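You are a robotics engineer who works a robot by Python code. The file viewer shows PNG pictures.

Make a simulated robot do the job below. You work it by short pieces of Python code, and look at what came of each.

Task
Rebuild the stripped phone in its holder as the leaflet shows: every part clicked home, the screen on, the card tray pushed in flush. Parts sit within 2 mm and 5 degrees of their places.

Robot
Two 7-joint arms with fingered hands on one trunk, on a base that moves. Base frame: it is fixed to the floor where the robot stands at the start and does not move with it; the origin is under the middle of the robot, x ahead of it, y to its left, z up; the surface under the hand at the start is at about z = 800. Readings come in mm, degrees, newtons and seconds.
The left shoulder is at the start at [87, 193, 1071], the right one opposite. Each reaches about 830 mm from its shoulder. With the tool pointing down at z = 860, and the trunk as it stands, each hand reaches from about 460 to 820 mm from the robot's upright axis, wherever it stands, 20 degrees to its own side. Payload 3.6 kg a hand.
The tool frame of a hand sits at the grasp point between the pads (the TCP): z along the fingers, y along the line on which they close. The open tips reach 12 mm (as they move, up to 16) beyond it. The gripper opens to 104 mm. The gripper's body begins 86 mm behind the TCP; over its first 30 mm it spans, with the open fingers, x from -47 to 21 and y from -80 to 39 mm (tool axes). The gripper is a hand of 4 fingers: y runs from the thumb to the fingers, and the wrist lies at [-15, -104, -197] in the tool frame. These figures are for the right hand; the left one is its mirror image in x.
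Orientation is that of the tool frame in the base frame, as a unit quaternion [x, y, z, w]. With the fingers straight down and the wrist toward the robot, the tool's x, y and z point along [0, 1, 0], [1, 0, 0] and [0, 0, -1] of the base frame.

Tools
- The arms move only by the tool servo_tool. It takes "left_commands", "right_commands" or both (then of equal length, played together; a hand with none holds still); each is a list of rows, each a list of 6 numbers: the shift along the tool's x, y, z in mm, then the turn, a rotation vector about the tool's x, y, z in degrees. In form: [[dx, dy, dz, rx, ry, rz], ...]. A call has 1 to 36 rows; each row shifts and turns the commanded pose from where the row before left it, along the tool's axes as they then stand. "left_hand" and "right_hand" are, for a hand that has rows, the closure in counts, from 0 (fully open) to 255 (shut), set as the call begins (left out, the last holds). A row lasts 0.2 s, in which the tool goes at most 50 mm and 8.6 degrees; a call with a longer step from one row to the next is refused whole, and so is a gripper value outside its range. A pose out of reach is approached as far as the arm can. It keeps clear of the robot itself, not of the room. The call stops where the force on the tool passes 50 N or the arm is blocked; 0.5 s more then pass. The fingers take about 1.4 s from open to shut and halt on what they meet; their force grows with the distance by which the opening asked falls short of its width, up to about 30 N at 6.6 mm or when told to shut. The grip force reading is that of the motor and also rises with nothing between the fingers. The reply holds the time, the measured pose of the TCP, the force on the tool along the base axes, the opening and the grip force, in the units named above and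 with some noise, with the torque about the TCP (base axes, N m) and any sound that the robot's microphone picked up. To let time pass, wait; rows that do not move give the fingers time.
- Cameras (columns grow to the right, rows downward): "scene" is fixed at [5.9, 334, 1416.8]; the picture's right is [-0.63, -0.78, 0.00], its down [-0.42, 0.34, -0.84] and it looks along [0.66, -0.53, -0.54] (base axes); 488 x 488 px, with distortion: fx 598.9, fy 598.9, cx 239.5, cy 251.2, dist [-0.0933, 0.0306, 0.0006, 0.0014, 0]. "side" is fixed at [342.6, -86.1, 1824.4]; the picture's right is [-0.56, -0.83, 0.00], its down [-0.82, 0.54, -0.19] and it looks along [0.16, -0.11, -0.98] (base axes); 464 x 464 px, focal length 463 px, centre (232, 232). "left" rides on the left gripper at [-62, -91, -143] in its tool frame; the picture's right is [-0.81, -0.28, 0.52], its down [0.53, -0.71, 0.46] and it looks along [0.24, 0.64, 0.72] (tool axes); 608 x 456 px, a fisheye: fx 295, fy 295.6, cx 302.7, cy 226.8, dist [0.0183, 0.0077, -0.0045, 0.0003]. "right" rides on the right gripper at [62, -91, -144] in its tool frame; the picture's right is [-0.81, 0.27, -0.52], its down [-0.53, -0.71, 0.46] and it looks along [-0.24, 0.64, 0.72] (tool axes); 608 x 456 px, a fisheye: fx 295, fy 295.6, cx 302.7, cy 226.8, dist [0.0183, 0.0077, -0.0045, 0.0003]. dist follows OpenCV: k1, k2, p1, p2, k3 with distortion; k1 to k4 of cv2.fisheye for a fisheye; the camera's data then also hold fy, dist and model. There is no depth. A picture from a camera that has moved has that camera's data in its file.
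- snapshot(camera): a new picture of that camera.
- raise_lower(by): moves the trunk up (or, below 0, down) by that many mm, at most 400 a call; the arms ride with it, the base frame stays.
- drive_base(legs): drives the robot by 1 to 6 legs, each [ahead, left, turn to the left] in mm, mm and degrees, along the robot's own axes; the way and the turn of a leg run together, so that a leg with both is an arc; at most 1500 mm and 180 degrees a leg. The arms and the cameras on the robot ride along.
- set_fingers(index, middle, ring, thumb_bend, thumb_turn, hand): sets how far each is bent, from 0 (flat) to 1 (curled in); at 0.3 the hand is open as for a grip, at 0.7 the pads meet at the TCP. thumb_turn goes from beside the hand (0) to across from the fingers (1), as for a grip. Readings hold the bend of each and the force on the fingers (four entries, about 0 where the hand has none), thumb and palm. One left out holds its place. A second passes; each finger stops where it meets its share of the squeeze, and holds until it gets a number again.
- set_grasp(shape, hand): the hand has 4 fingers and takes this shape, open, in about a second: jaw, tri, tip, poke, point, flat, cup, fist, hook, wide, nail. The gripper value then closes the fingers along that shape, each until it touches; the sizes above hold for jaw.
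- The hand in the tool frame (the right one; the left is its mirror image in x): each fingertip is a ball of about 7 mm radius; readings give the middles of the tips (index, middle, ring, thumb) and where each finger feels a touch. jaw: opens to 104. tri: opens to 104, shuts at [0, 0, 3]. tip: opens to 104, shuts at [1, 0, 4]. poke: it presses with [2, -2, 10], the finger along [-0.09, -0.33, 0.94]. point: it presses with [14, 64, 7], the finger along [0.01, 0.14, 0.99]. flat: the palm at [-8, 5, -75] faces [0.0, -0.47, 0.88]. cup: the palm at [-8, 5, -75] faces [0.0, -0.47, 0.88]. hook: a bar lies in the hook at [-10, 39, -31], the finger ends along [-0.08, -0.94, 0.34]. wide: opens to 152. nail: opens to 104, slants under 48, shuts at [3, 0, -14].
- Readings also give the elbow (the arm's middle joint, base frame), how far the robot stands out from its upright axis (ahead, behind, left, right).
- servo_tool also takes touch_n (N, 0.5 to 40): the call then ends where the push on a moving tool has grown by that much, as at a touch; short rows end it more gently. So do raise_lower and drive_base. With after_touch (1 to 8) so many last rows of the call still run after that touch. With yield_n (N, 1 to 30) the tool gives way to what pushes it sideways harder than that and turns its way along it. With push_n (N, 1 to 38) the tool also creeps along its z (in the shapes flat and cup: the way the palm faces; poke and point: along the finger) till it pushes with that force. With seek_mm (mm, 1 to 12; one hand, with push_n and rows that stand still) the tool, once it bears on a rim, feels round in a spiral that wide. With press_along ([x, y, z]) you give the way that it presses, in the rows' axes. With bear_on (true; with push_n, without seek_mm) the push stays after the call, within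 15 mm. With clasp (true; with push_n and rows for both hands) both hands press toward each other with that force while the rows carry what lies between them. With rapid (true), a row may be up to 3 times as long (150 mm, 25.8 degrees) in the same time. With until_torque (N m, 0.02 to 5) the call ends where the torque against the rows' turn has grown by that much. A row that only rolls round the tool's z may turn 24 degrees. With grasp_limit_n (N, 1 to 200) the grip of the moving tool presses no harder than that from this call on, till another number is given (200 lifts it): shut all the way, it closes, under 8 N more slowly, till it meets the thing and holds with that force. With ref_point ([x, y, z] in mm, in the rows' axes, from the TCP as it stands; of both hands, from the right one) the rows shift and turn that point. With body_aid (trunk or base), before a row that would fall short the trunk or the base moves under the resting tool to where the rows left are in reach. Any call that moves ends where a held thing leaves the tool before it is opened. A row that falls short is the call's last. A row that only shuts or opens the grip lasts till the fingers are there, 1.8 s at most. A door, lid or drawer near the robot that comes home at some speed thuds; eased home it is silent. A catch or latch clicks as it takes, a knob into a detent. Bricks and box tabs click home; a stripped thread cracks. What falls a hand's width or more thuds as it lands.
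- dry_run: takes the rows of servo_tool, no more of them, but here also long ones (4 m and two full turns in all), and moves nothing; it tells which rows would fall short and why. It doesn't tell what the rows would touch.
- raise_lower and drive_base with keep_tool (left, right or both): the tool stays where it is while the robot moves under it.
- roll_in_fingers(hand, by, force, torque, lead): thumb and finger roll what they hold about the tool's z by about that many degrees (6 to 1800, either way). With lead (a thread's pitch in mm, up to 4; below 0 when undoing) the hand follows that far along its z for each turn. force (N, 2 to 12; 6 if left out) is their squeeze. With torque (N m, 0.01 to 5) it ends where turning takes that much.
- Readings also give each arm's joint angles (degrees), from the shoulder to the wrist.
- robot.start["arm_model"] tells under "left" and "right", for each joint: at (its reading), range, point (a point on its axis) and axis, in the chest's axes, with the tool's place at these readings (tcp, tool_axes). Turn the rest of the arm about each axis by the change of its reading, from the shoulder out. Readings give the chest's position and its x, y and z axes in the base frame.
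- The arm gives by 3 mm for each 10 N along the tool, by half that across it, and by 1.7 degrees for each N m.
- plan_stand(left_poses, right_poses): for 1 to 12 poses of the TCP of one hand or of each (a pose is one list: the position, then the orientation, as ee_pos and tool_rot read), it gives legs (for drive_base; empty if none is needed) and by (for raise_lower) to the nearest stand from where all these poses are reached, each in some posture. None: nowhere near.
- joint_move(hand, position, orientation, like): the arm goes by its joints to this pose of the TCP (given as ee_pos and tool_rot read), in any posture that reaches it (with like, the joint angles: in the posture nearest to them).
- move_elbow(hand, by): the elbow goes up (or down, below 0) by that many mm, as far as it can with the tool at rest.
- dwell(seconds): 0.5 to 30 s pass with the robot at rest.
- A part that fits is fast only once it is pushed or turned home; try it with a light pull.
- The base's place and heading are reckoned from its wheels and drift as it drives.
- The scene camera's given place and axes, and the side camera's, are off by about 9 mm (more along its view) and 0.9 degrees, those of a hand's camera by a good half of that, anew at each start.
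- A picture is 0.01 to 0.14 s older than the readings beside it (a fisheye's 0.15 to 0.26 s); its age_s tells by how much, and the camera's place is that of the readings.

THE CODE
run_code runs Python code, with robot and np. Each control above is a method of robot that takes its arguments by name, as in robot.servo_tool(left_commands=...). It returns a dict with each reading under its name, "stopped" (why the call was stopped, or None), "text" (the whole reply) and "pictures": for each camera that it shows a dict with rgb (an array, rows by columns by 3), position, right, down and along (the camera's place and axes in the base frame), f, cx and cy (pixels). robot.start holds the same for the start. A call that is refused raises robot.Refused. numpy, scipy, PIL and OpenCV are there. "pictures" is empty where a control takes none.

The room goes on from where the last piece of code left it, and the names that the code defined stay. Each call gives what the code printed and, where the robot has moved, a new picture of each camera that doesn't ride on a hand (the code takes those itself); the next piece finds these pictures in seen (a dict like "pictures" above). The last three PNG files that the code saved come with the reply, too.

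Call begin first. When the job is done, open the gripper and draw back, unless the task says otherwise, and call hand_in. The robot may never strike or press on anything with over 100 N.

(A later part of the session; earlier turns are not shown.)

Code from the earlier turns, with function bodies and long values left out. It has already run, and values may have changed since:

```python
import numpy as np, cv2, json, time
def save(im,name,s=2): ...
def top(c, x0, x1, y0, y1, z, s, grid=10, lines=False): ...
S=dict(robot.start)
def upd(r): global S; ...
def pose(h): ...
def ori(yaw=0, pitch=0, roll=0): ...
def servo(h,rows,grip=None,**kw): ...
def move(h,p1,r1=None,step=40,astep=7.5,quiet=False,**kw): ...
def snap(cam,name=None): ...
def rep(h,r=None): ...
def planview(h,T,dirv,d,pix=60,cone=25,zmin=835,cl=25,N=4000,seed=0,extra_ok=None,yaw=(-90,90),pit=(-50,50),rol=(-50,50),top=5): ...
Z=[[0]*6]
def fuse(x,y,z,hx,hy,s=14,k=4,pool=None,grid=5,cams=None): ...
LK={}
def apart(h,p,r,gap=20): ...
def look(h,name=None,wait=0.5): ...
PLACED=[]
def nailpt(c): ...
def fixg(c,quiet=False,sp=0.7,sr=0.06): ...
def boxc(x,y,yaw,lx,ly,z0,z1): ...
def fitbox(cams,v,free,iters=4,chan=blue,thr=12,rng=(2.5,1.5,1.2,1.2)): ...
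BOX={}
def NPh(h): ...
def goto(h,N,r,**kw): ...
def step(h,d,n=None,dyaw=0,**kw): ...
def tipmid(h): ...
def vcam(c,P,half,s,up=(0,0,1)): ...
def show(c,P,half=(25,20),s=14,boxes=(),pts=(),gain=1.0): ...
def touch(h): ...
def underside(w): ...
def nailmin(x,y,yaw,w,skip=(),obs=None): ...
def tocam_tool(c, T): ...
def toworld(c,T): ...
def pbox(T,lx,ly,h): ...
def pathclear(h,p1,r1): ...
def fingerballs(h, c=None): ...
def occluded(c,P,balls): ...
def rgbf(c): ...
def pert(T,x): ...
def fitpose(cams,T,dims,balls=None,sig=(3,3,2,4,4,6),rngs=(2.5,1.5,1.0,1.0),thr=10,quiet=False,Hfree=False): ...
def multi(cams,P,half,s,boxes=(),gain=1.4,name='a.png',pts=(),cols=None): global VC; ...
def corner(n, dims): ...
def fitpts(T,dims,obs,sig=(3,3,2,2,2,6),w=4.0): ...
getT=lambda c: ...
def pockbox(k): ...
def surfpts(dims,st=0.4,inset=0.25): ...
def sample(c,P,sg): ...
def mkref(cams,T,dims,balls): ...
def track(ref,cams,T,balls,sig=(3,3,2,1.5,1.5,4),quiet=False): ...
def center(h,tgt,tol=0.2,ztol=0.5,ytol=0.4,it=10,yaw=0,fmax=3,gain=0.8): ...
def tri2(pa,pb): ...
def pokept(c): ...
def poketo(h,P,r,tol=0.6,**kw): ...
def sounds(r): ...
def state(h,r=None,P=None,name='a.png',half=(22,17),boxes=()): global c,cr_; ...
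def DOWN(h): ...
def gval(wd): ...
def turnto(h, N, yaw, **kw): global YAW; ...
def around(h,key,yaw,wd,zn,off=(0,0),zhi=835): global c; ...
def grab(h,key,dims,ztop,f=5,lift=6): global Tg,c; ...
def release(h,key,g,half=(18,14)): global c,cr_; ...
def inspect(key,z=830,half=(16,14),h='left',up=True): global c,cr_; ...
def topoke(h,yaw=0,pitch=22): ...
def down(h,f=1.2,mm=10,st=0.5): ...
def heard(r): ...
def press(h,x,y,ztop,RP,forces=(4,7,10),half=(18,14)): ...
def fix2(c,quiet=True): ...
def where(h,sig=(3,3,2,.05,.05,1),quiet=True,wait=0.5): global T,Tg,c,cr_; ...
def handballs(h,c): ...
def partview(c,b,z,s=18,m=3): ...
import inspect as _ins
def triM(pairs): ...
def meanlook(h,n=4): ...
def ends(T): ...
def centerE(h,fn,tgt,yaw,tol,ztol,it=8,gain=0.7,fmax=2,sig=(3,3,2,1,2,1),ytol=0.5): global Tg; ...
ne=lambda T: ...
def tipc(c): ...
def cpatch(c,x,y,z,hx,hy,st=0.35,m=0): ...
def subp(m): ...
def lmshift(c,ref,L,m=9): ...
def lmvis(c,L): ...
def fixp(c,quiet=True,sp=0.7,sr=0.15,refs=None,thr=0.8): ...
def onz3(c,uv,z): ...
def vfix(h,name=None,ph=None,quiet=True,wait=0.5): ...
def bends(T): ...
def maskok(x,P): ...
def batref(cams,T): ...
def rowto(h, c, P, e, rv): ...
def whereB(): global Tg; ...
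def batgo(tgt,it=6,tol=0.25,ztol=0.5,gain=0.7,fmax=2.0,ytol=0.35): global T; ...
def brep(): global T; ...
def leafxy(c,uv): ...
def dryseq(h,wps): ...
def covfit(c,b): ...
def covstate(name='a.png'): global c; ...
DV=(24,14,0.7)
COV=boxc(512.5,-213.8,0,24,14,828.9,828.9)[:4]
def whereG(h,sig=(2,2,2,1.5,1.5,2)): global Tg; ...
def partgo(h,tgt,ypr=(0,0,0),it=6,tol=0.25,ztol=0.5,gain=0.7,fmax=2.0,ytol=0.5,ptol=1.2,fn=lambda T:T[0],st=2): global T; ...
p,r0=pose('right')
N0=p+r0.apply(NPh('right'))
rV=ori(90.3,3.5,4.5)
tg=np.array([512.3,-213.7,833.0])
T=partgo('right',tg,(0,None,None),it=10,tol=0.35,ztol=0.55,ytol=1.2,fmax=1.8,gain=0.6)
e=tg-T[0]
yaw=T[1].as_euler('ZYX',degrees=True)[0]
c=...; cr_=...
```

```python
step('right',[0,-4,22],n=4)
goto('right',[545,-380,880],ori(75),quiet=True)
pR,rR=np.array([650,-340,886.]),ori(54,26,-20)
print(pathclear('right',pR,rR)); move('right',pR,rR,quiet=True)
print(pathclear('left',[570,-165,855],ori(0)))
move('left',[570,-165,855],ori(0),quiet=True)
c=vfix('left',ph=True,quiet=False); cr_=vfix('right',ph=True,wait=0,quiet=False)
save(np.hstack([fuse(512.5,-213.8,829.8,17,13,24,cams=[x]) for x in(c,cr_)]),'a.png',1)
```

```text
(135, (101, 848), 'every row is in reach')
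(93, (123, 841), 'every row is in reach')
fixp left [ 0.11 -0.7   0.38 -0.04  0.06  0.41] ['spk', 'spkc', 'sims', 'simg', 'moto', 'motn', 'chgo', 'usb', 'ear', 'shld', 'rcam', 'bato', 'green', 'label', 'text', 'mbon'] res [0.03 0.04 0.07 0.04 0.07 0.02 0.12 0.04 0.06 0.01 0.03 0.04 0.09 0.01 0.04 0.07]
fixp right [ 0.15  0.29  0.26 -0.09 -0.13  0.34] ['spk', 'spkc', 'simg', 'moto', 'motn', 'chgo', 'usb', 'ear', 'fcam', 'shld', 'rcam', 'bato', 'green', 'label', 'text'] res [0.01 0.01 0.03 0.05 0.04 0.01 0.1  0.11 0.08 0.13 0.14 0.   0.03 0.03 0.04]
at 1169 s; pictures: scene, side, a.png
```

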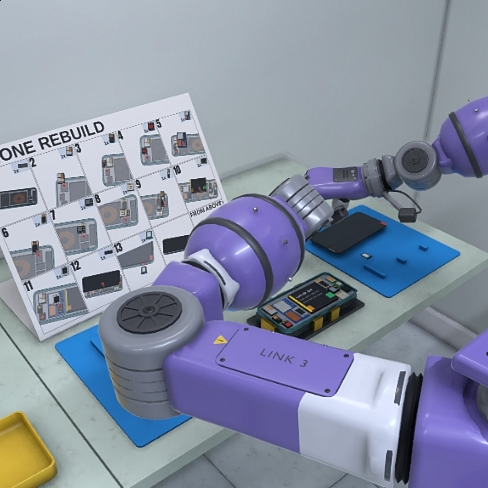

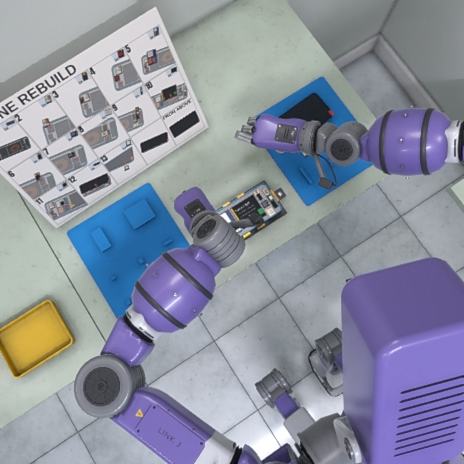

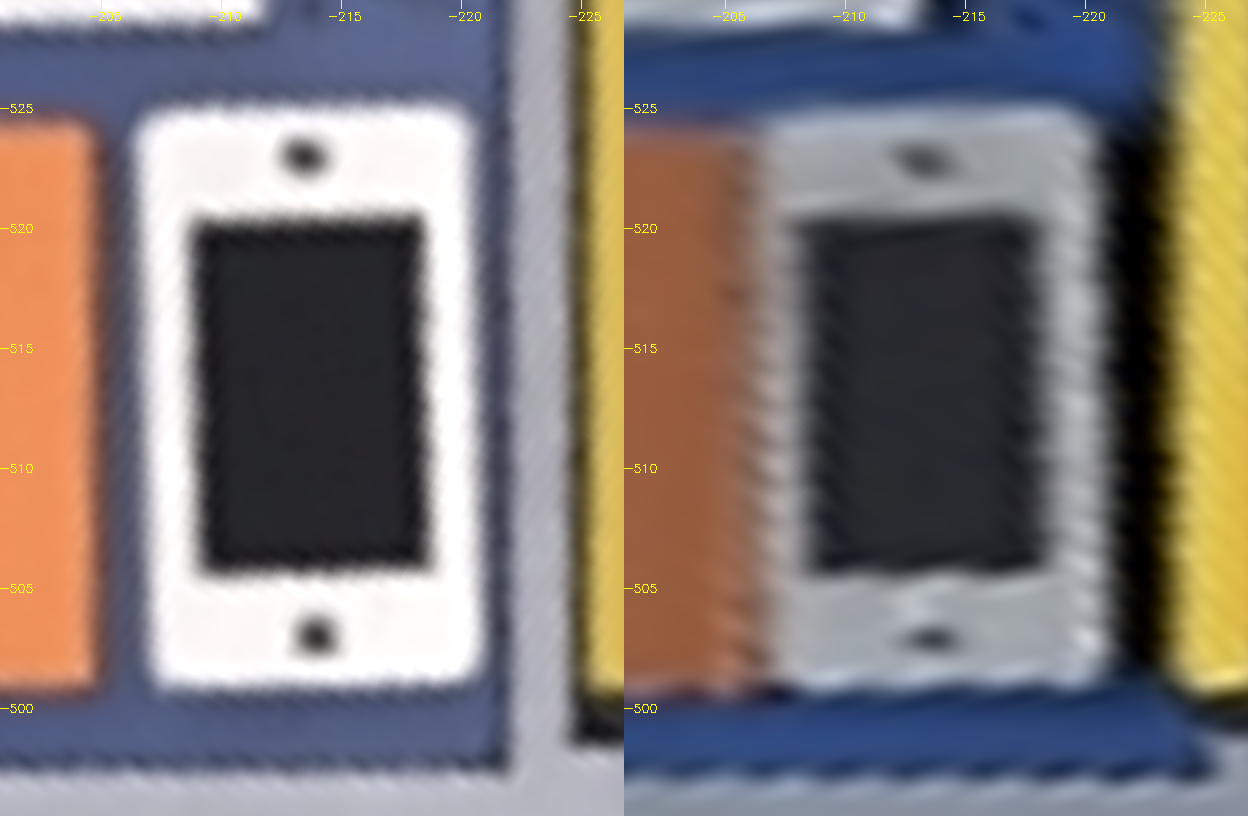

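```python
RP=ori(0,22); print(pathclear('left',[512.6,-213.7,840],RP))
ok=press('left',512.6,-213.5,830.1,RP,forces=(3,5,8),half=(22,17)); print(ok)
```

```text
(92, (120, 806), 'every row is in reach')
align left 3 at [ 512.24 -213.95  835.48] err [ 0.36  0.45 -0.38] ypr [-0.19 21.84 -0.14] F [ 0.18  0.08 -0.2 ]
tip [ 511.   -215.14  828.52] F [ 0.34 -0.16  0.35] [0.6, 0.1, 0.0, 0.0, 0.0, 0.0] ['left_touch: [[-0.9, -3.4, 7.8], -, -, -]'] ['heard: snap', "stopped in row 15 (left hand): the force on the tool changed by as much as was asked; the commanded pose now lies on the row's line, as far along as the tool got"]
['heard: snap']
at 1179 s; pictures: scene, side, a.png
```

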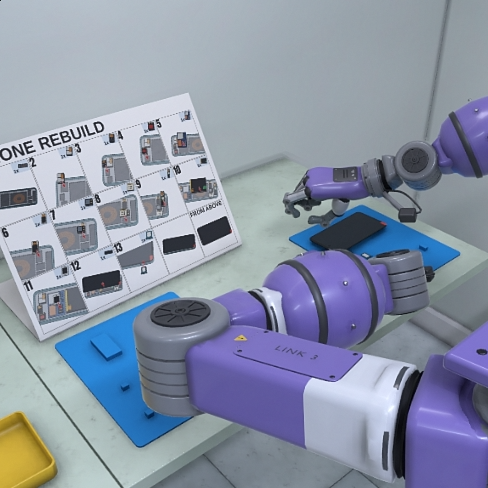

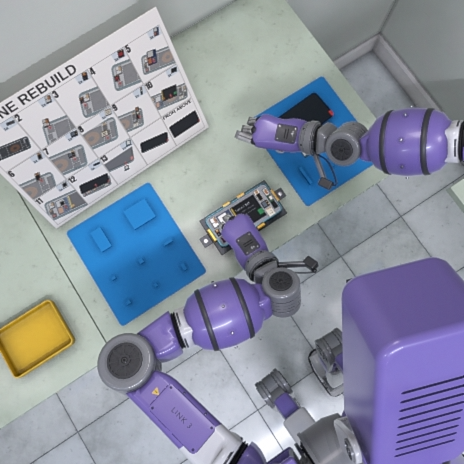

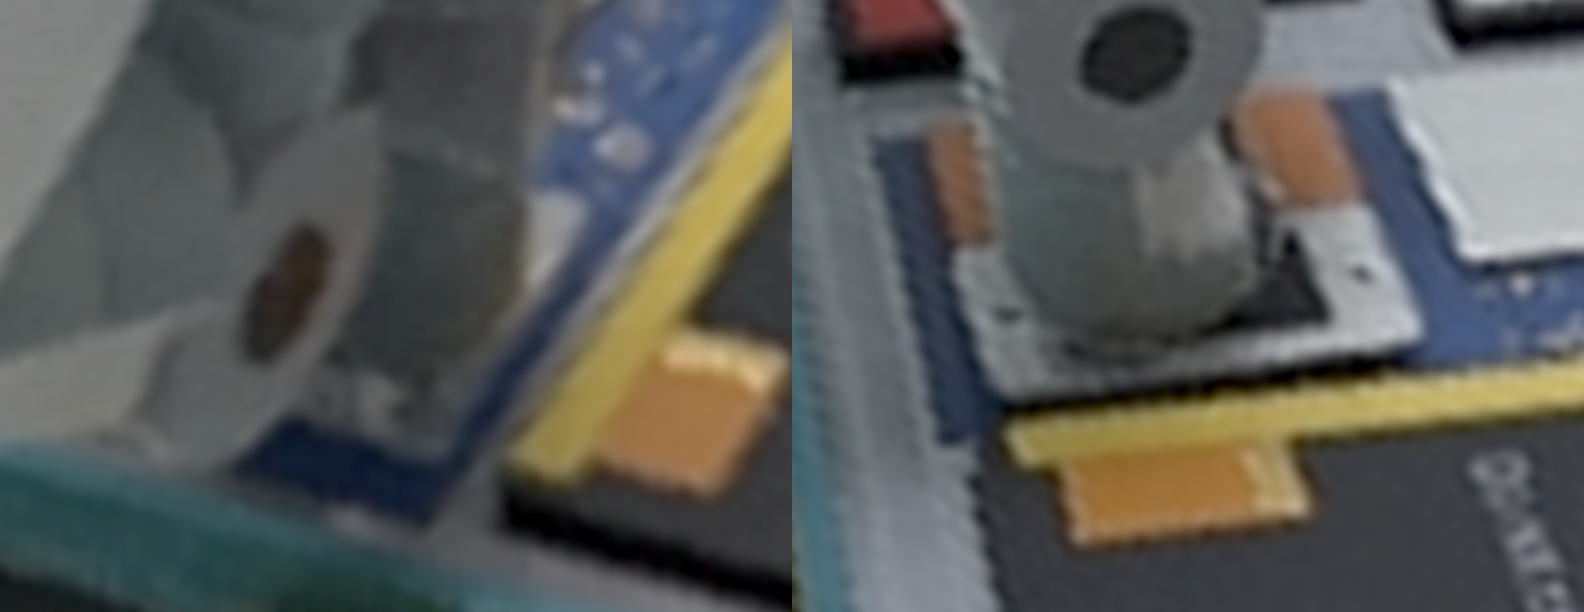

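```python
PLACED.append('cov'); BOX.pop('cov',None)
step('left',[0,0,15],n=2)
move('left',[582,-185,862],ori(0),quiet=True)
c=vfix('left',ph=True,quiet=False); cr_=vfix('right',ph=True,wait=0,quiet=False); LK['after_cov_L']=c; LK['after_cov_R']=cr_
print(c['position'],cr_['position'])
save(np.vstack([top(x,482,572,-330,-157,831.8,9) for x in (c,cr_)]),'a.png',1)
```

```text
fixp left [-0.23 -0.36  0.43  0.03  0.08  0.47] ['spk', 'spkc', 'sims', 'simg', 'moto', 'motn', 'chgo', 'usb', 'ear', 'shld', 'bato', 'green', 'label', 'text', 'mbon'] res [0.03 0.03 0.12 0.06 0.08 0.06 0.07 0.08 0.12 0.05 0.05 0.06 0.02 0.04 0.04]
fixp right [ 0.14  0.36  0.29 -0.11 -0.12  0.34] ['spk', 'spkc', 'simg', 'moto', 'motn', 'chgo', 'usb', 'ear', 'fcam', 'shld', 'rcam', 'bato', 'green', 'label', 'text'] res [0.01 0.01 0.02 0.05 0.03 0.01 0.09 0.08 0.08 0.14 0.15 0.01 0.04 0.03 0.01]
[ 495.98 -247.52 1003.96] [ 478.76 -389.27  949.98]
at 1182 s; pictures: scene, side, a.png
```

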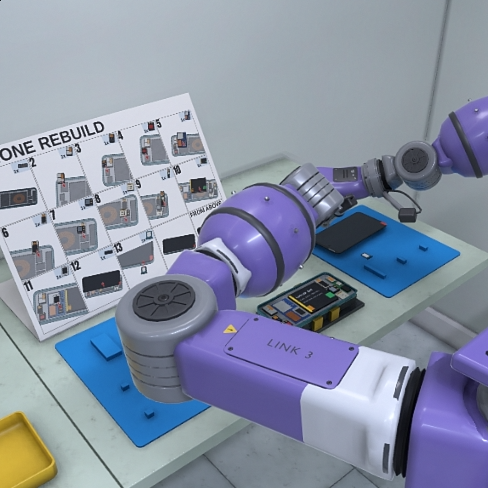

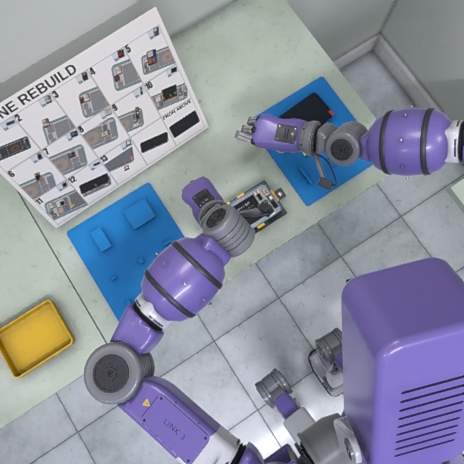

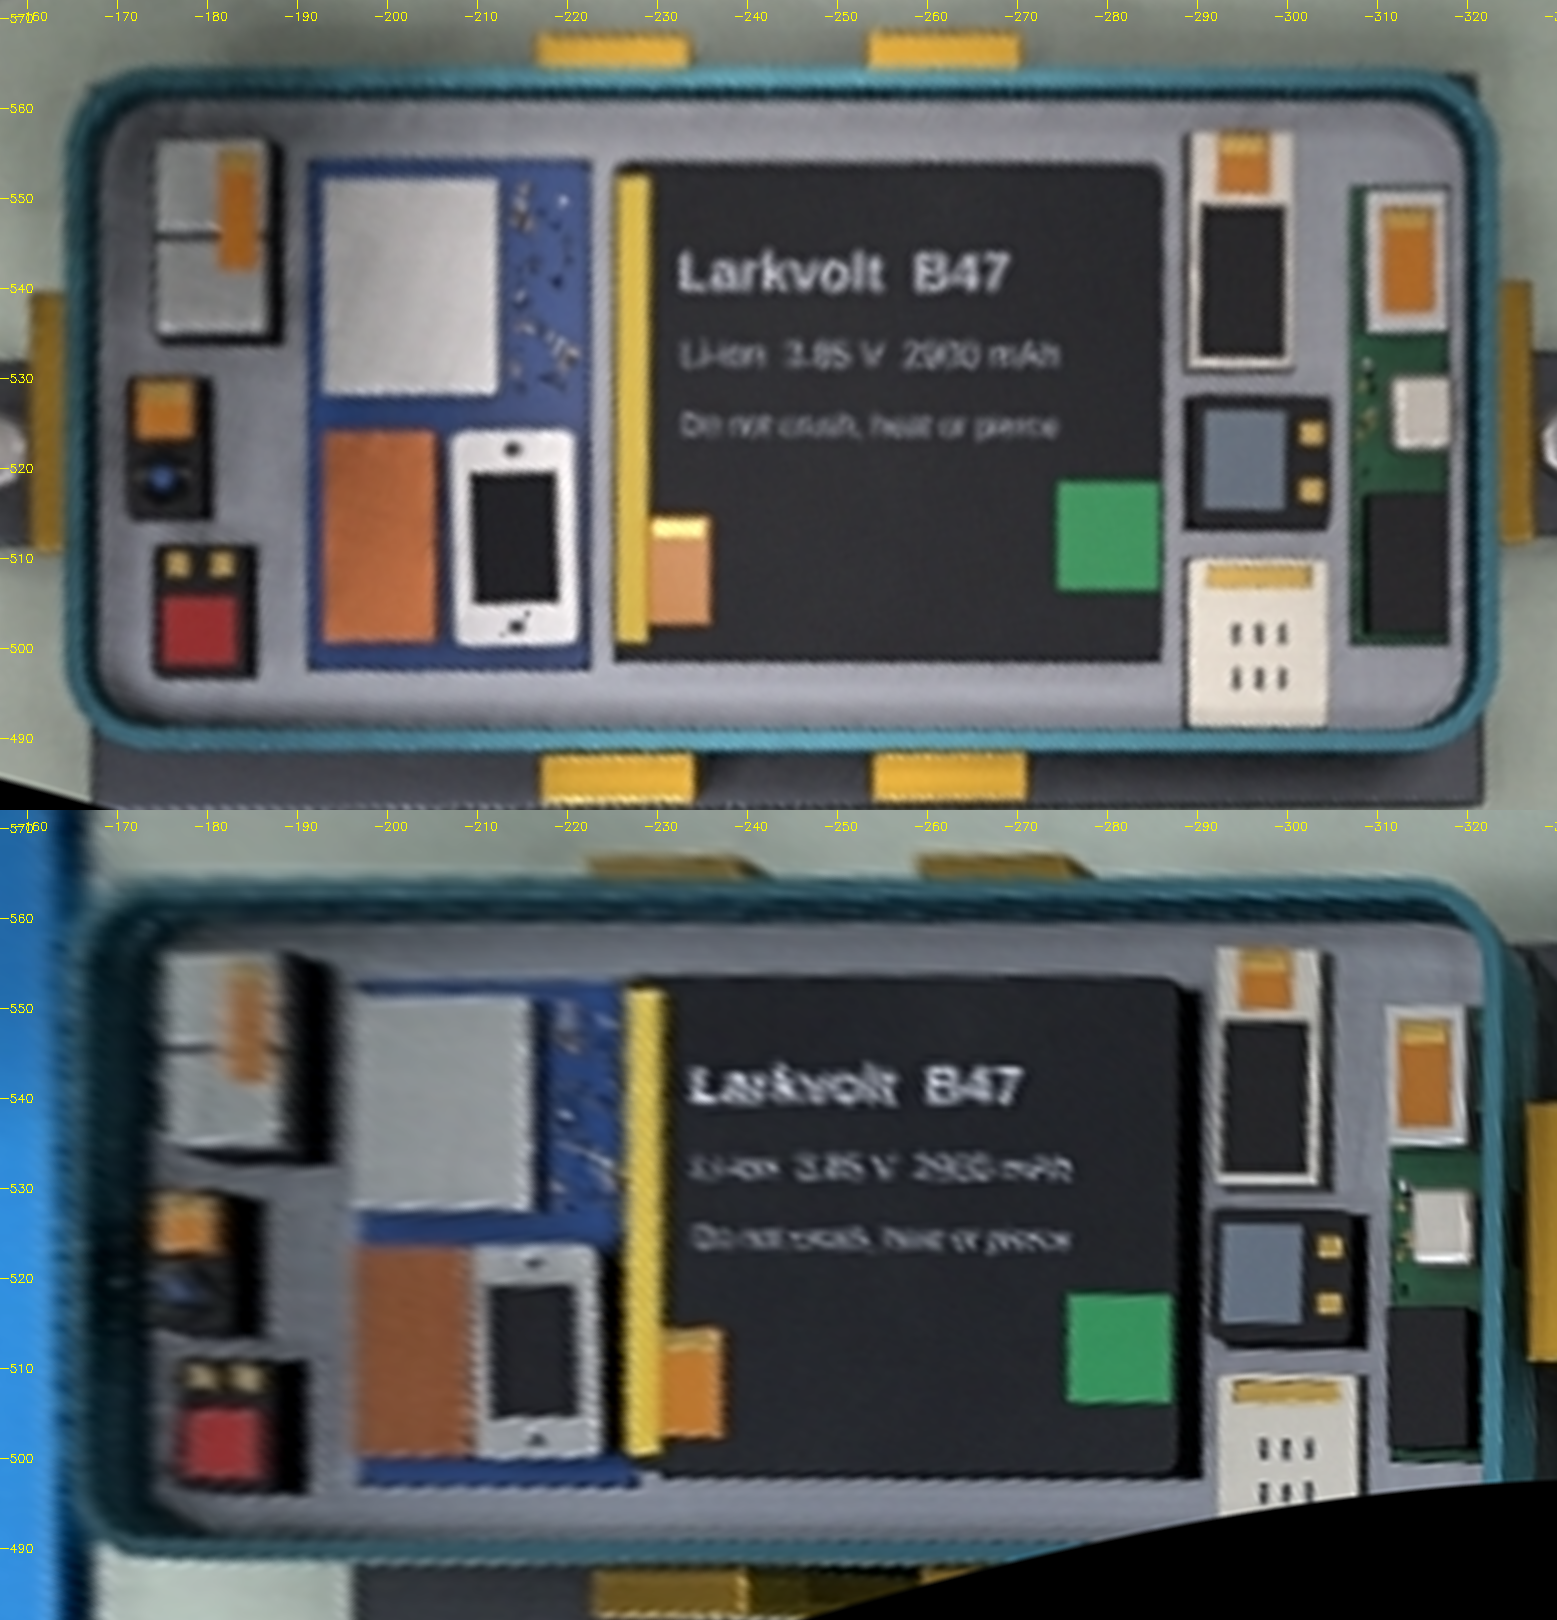

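```python
move('left',[600,-60,900],ori(-10,10),quiet=True)
print(pathclear('right',[700,-540,890],ori(0)))
move('right',[705,-540,885],ori(0),quiet=True)
c1=vfix('right',quiet=False,ph=False); print(c1['position'],S['right_joint angles'])
move('right',[660,-470,880],ori(35,35,-15),quiet=True)
c2=vfix('right',quiet=False,ph=False); print(c2['position'])
save(np.vstack([top(x,597,693,-565,-388,813.2,8.6) for x in (c1,c2)]),'a.png',1)
```

```text
(185, (101, 849), 'every row is in reach')
fixg right [ 0.45  0.03  0.17 -0.04 -0.02  0.05] n 11 med px 0.3
[ 607.79 -477.73 1032.82] [-38.0, 134.4, 58.6, 64.7, 97.1, -43.6, 20.1]
fixg right [-0.01 -0.04  0.16  0.02 -0.06  0.05] n 20 med px 0.25
[ 481.06 -476.4   928.94]
at 1189 s; pictures: scene, side, a.png
```

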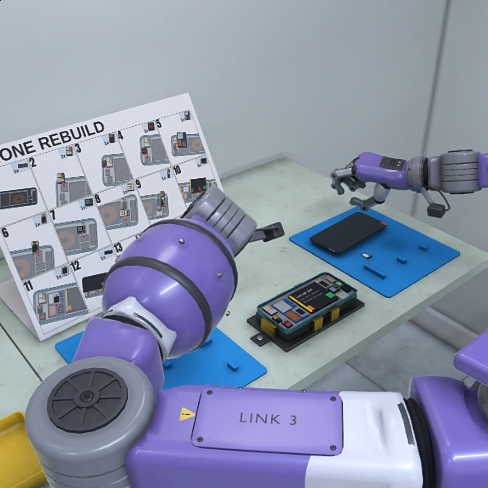

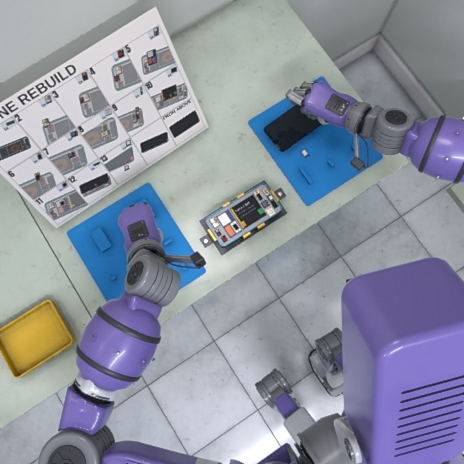

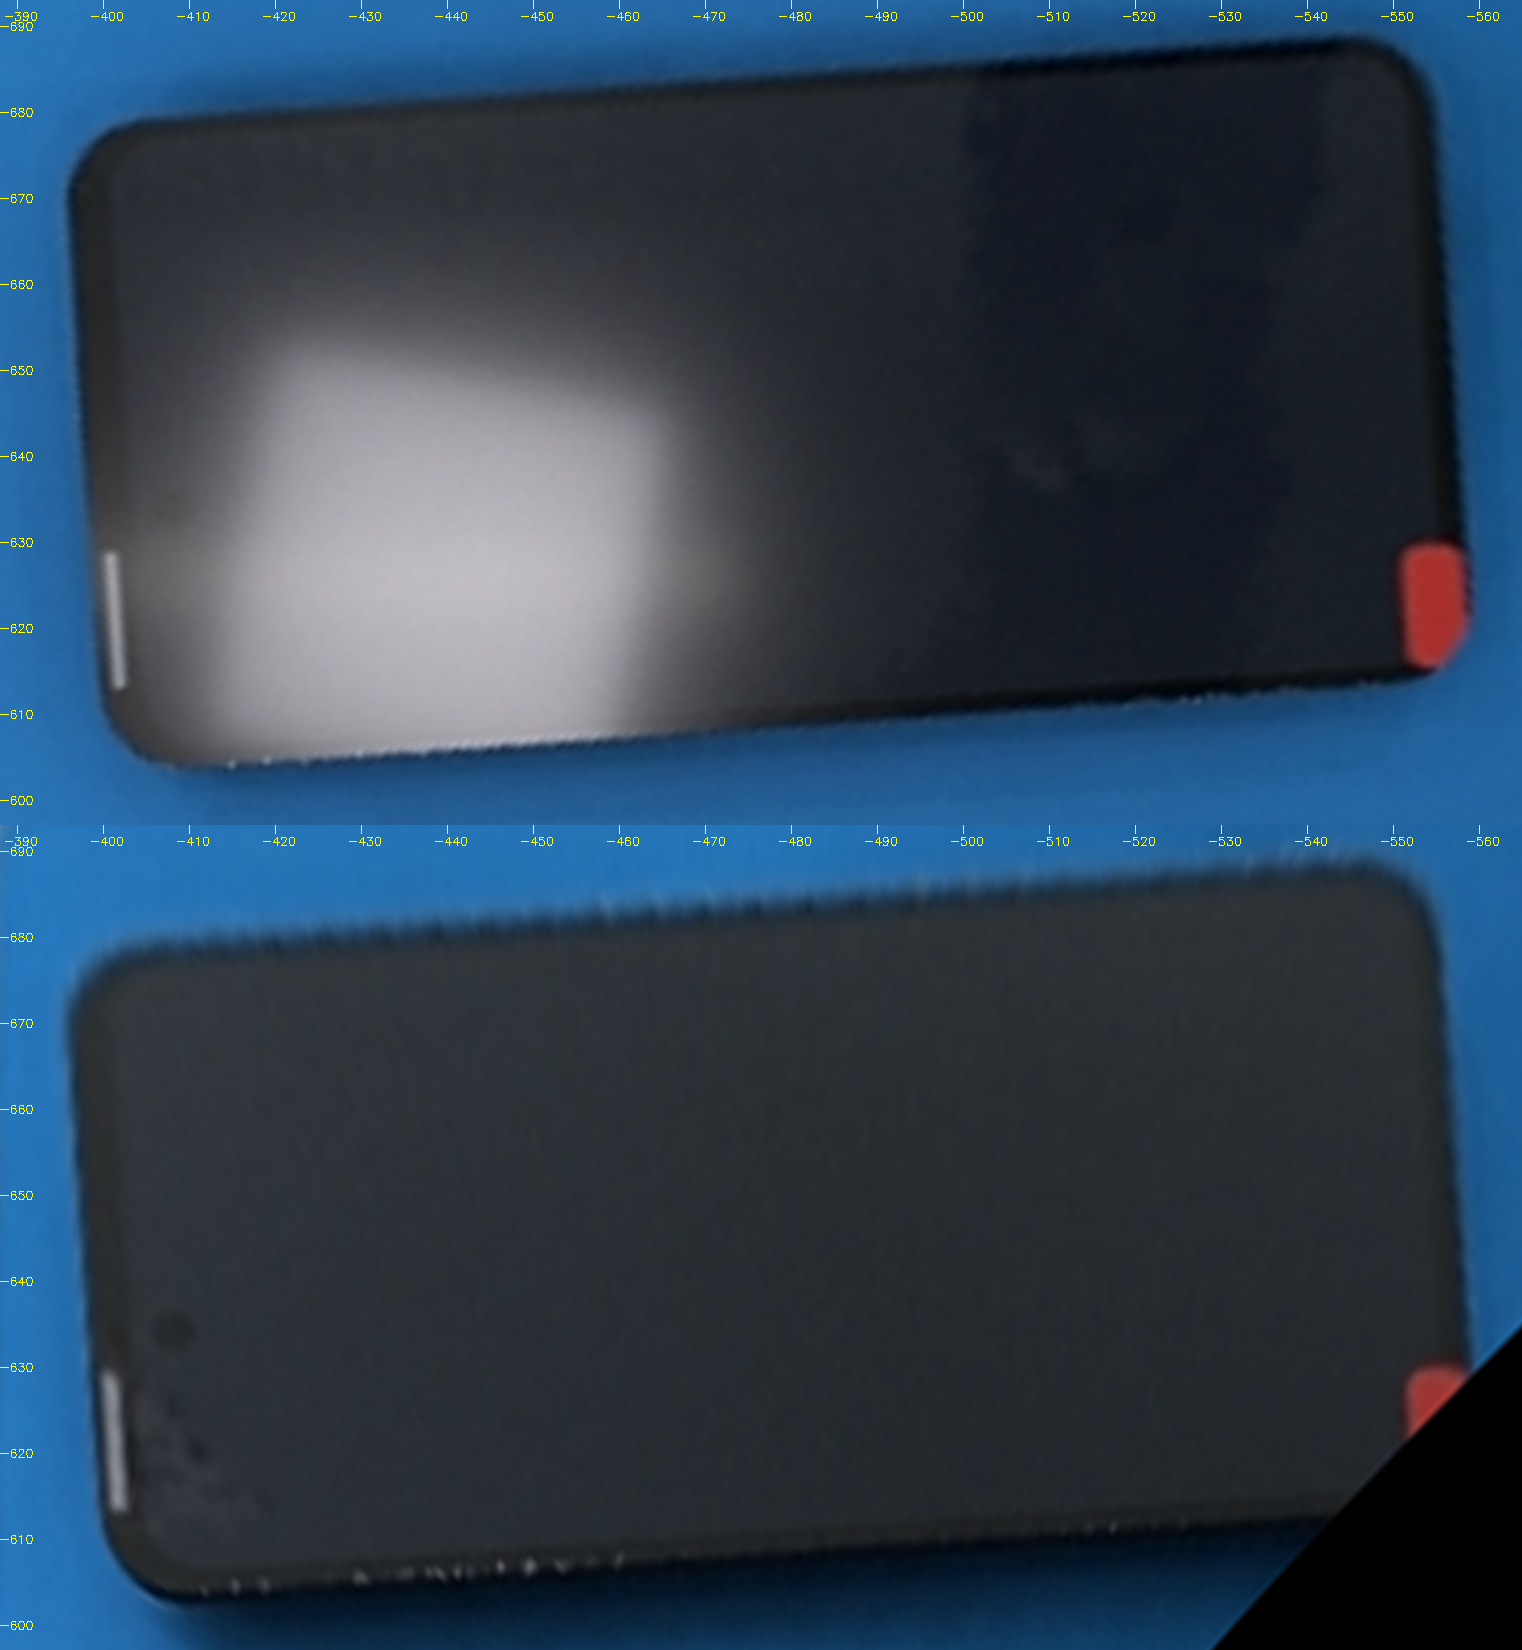

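```python
LK['scr_top']=c1; LK['scr_obl']=c2
v,e,n=fitbox([c1],[646.2,-477.3,3.9,75.5,159.5,811.3,813.3],[0,1,2,3,4]); print(v,e,n); BOX['scr']=v
save(show(c2,[606,-430,811],(40,14),19,[(boxc(*v),(255,0,0))],gain=2.0),'a.png',1)
move('right',[646,-477,880],ori(3.9),quiet=True)
for sh in('tri','tip'):
    upd(robot.set_grasp(shape=sh,hand='right'))
    for g in (35,55,72):
        servo('right',Z*3,grip=g,grasp_limit_n=8); print(sh,g,S['right_width'],S['right_fingertips'])
print(S['right_joint angles'])
print(dryseq('right',[([646,-477,812],ori(3.9)),([646,-477,850],ori(3.9)),([526.6,-243.9,850],ori(0)),([526.6,-243.9,832],ori(0))]))
```

```text
[ 646.27 -477.24    4.03   75.8   159.41  811.3   813.3 ] 0.18436433710837347 282
tri 35 90.8 [[9.5, 51.9, 4.5], [-9.1, 51.9, 3.8], [-24.1, -7.3, -54.9], [-0.7, -53.3, 2.3]]
tri 55 83.5 [[8.2, 48.2, 3.8], [-9.4, 48.0, 4.0], [-24.1, -7.3, -54.9], [-1.0, -49.0, 2.9]]
tri 72 74.5 [[9.3, 44.8, 3.2], [-9.5, 45.2, 4.7], [-24.1, -7.3, -54.9], [0.4, -45.4, 3.0]]
tip 35 90.5 [[-0.1, 52.4, 3.5], [-9.0, -3.7, -47.1], [-24.1, -7.3, -54.9], [-0.1, -52.9, 3.6]]
tip 55 81.8 [[-0.3, 47.4, 3.7], [-9.1, -4.3, -48.0], [-24.1, -7.3, -54.9], [-0.1, -47.6, 3.1]]
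tip 72 77.9 [[-0.2, 44.3, 4.1], [-8.8, -4.4, -47.4], [-24.1, -7.3, -54.9], [0.7, -44.8, 3.4]]
[-28.5, 129.5, 49.8, 90.4, 82.3, -41.0, 42.2]
every row is in reach
right fingertips at the last pose, as now bent (base frame): [[570.0, -243.0, 828.0], [523.0, -252.0, 880.0], [520.0, -268.0, 888.0], [481.0, -244.0, 830.0]]
at 1200 s; pictures: scene, side, a.png
```

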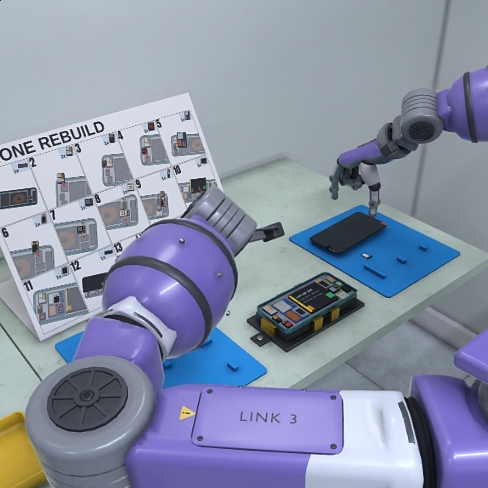

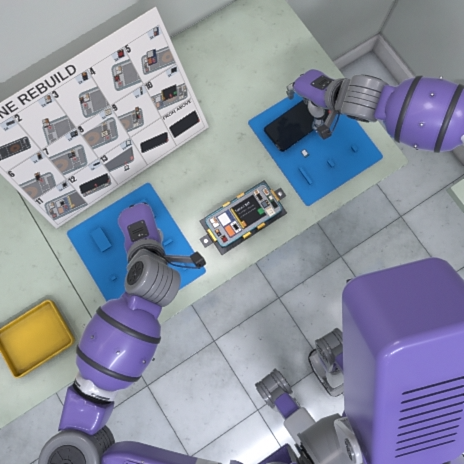

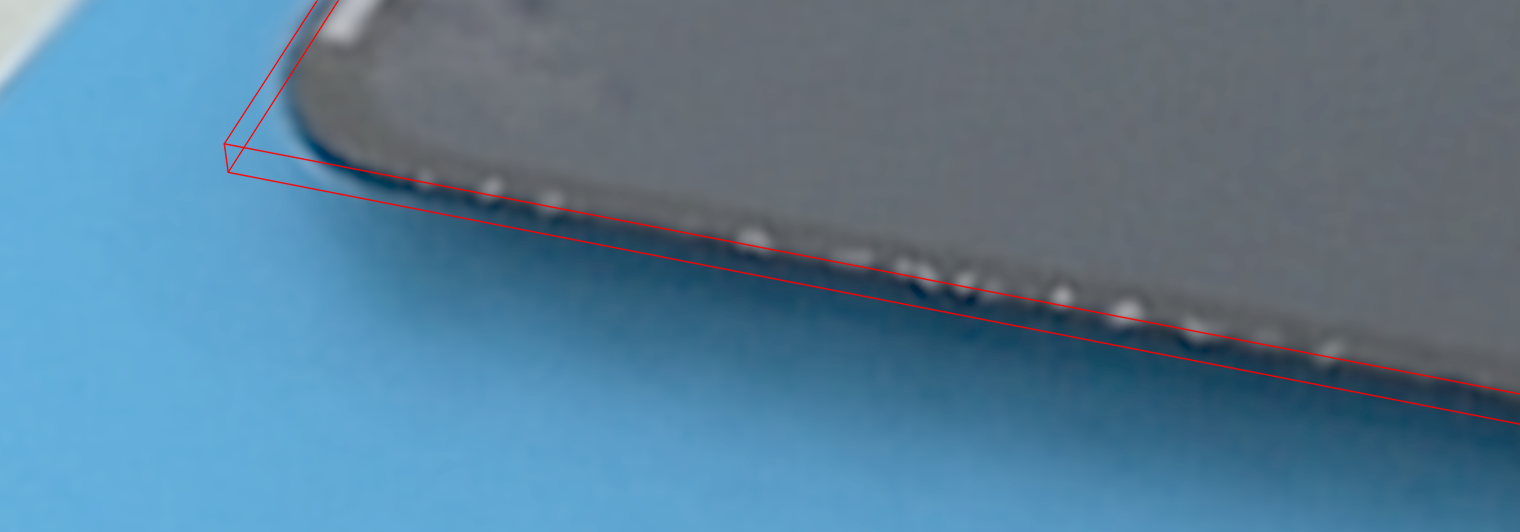

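```python
upd(robot.set_grasp(shape='tri',hand='right')); servo('right',Z*2,grip=50,grasp_limit_n=8)
pO,rO=np.array([612,-75,895.]),ori(-36,25,25)
print(pathclear('left',pO,rO)); move('left',pO,rO,quiet=True)
print(pathclear('right',[526.6,-243.9,856],ori(0)))
r=move('right',[526.6,-243.9,858],ori(0)); print(S['right_joint angles'],S['right_elbow'])
c=vfix('right',ph=True,quiet=False); cr_=vfix('left',ph=True,wait=0,quiet=False)
save(np.vstack([np.hstack([c['rgb'],cr_['rgb']])]),'a.png',1.3)
```

```text
(266, (119, 858), 'every row is in reach')
(42, (132, 842), 'every row is in reach')
right t 1205.2 p [ 525.3 -242.4  859.8] ypr [-0.1 -0.1  0.1] F [0.6, 0.6, 0.6] w 81.9 g 0.0 stop None ["right joints allow a turn about the tool's z of: [0.0, -100.0]"]
[-48.1, 146.7, 80.2, 118.1, 55.5, -80.1, 90.3] [364.9, -543.4, 1096.2]
fixp right [-0.15 -0.12 -0.15 -0.05 -0.03  0.13] ['ear', 'fcam', 'shld', 'rcam', 'bato', 'mbon'] res [0.06 0.22 0.12 0.12 0.07 0.17]
fixp left [ 0.18 -0.91 -0.35 -0.03  0.05  0.3 ] ['moto', 'motn', 'chgo', 'fcam', 'shld', 'rcam', 'label', 'text'] res [0.16 0.07 0.06 0.12 0.46 0.22 0.05 0.09]
at 1206 s; pictures: scene, side, a.png
```

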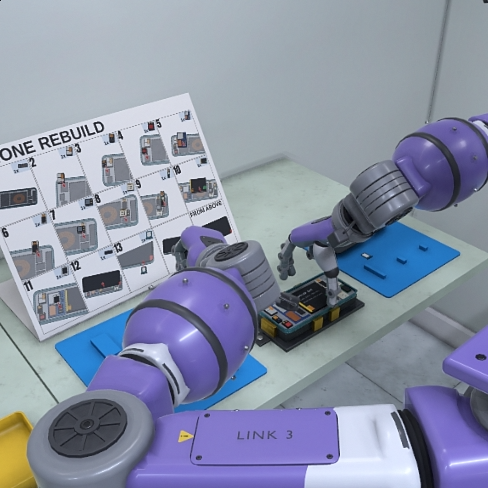

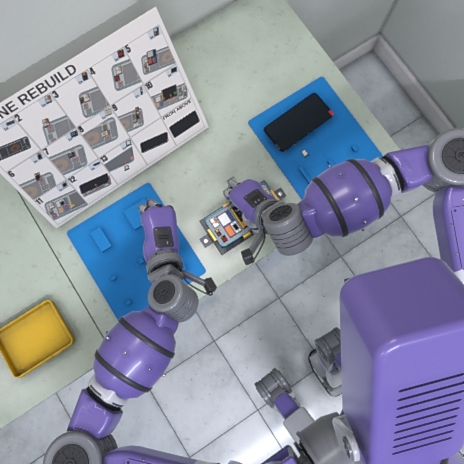

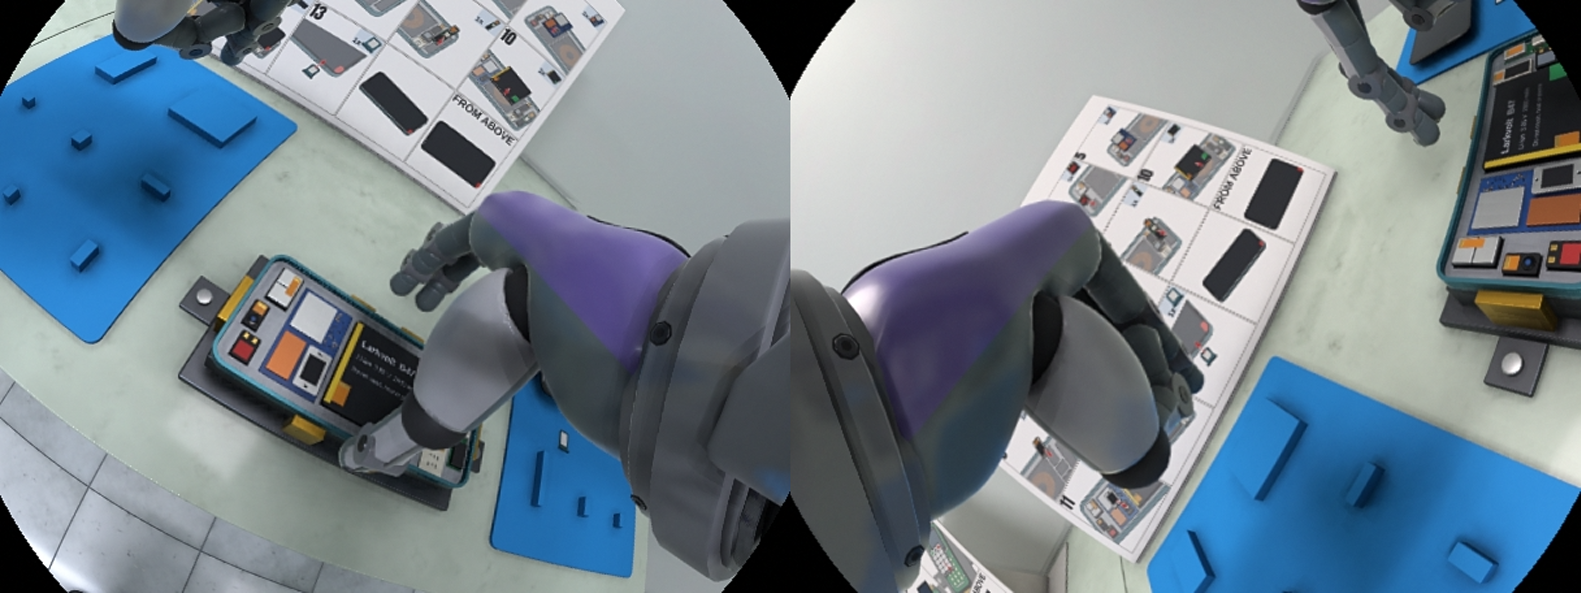

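```python
move('right',[545,-330,880],ori(0),quiet=True)
cA=vfix('right',ph=True,quiet=False)
r=upd(robot.drive_base(legs=[[0,60,0]])); print(r['stopped'],[l for l in r['text'].split('\n') if 'heading' in l])
rep('right'); rep('left')
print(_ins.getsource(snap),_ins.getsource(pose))
c=vfix('right',ph=True,quiet=False); cg=fixg(look('right',wait=0),quiet=False); cl=fixg(look('left',wait=0),quiet=False)
save(top(look('right',wait=0),482,572,-330,-157,830,8),'a.png',1)
```

```text
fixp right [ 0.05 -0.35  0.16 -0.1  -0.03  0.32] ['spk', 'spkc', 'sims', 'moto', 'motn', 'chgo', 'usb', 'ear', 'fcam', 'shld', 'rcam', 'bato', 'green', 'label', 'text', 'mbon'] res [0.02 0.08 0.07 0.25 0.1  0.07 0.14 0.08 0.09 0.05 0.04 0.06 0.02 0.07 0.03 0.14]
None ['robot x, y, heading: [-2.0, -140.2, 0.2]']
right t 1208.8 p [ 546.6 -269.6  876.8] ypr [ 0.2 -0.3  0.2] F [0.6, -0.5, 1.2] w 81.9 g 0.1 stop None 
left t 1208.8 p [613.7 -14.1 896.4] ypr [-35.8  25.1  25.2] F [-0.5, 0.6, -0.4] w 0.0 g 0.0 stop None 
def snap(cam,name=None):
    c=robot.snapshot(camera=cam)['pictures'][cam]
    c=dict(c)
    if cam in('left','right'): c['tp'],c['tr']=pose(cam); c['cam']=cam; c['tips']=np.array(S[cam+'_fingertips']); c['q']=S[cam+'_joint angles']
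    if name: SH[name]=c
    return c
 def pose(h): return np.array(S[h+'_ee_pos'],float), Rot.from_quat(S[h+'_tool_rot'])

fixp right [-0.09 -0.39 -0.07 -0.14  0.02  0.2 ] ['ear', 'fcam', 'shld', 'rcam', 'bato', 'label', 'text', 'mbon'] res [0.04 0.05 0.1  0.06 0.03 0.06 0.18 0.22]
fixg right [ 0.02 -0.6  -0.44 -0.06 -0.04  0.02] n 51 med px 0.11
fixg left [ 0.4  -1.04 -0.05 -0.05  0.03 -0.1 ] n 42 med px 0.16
at 1209 s; pictures: scene, side, a.png
```

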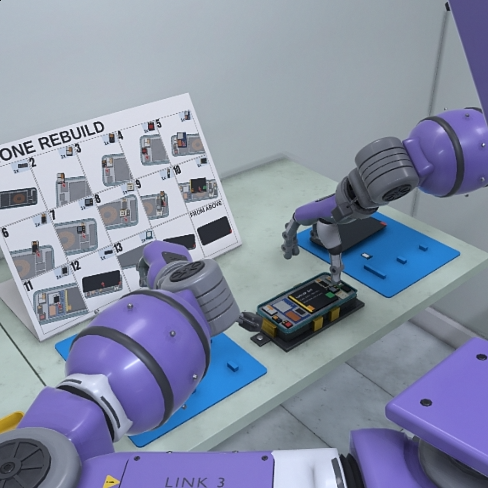

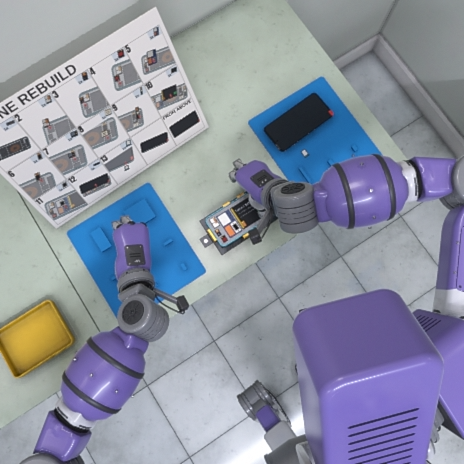

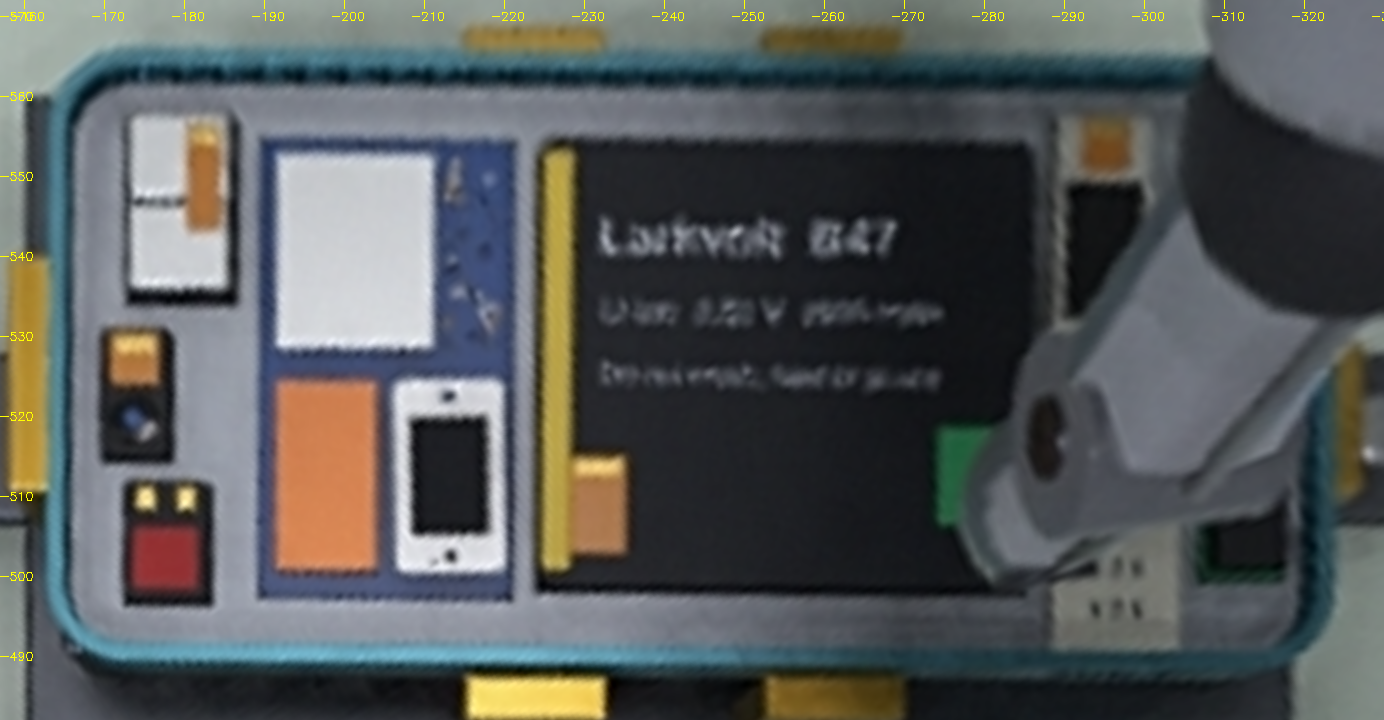

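```python
r=move('right',[526.6,-243.9,850],ori(0)); print(S['right_joint angles'])
okf=apart('right',[526.6,-243.9,835],ori(0),gap=30)
res=planview('left',[526,-190,832],[0.35,-0.8,-0.5],170,pix=60,cone=18,zmin=835,extra_ok=okf,N=6000,top=4,yaw=(-100,10),pit=(-10,55),rol=(-20,55))
```

```text
right t 1210.1 p [ 523.9 -243.7  849.5] ypr [ 0.2 -0.  -0.2] F [-0.7, 0.1, 0.1] w 81.9 g 0.0 stop None ["right joints allow a turn about the tool's z of: [30.0, -130.0]"]
[-47.4, 135.3, 77.0, 122.6, 53.4, -75.1, 85.4]
[600.62 -54.53 877.24] [-40.  29.  31.] [522. 101.] 14 [109.  47. -89. 123.   4. -62.  56.]
[622.76 -80.96 871.38] [-54.  21.  31.] [492. 100.] 6 [116.  45. -92. 113.  22. -45.  39.]
[613.13 -85.82 886.88] [-51.  28.  32.] [513. 137.] 11 [112.  46. -89. 118.  11. -49.  48.]
[620.62 -98.92 889.3 ] [-52.  29.  27.] [526. 168.] 11 [113.  45. -89. 115.  16. -42.  47.]
at 1210 s; pictures: scene, side
```

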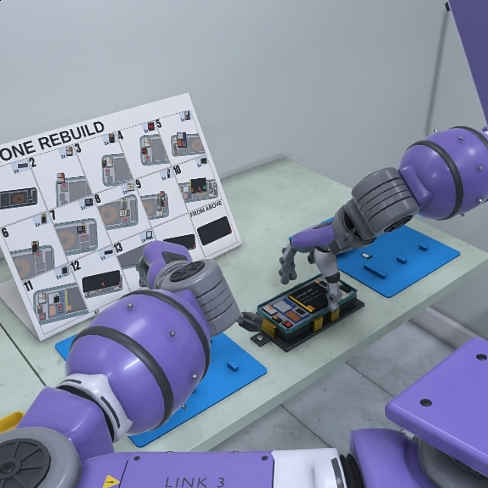

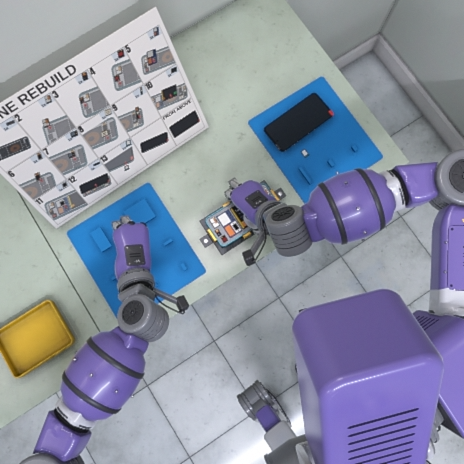

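```python
pO,rO=np.array([612,-84,878.]),ori(-52,25,30)
print(pathclear('left',pO,rO)); move('left',pO,rO,quiet=True)
c=vfix('right',ph=True,quiet=False); cr_=vfix('left',ph=True,wait=0,quiet=False); LK['pre_scr_R']=c; LK['pre_scr_L']=cr_
print(cr_['position'],c['position'])
save(np.hstack([c['rgb'],cr_['rgb']]),'a.png',1.3)
save(np.vstack([top(x,470,585,-345,-130,827.8,7) for x in (c,cr_)]),'b.png',1)
```

```text
(76, (125, 841), 'every row is in reach')
fixp right [-0.27 -0.4  -0.35 -0.09 -0.    0.11] ['ear', 'fcam', 'shld', 'rcam', 'bato', 'mbon'] res [0.06 0.23 0.14 0.1  0.07 0.2 ]
fixp left [-0.66 -1.33  0.09  0.1  -0.1   0.21] ['spk', 'simg', 'moto', 'motn', 'usb', 'ear', 'fcam', 'shld', 'rcam', 'bato', 'green', 'label', 'text', 'mbon'] res [0.07 0.14 0.43 0.06 0.67 0.21 0.04 0.81 0.34 0.51 0.88 0.14 0.34 0.21]
[443.12 -72.32 927.04] [ 426.47 -182.7   996.77]
at 1212 s; pictures: scene, side, a.png, b.png
```

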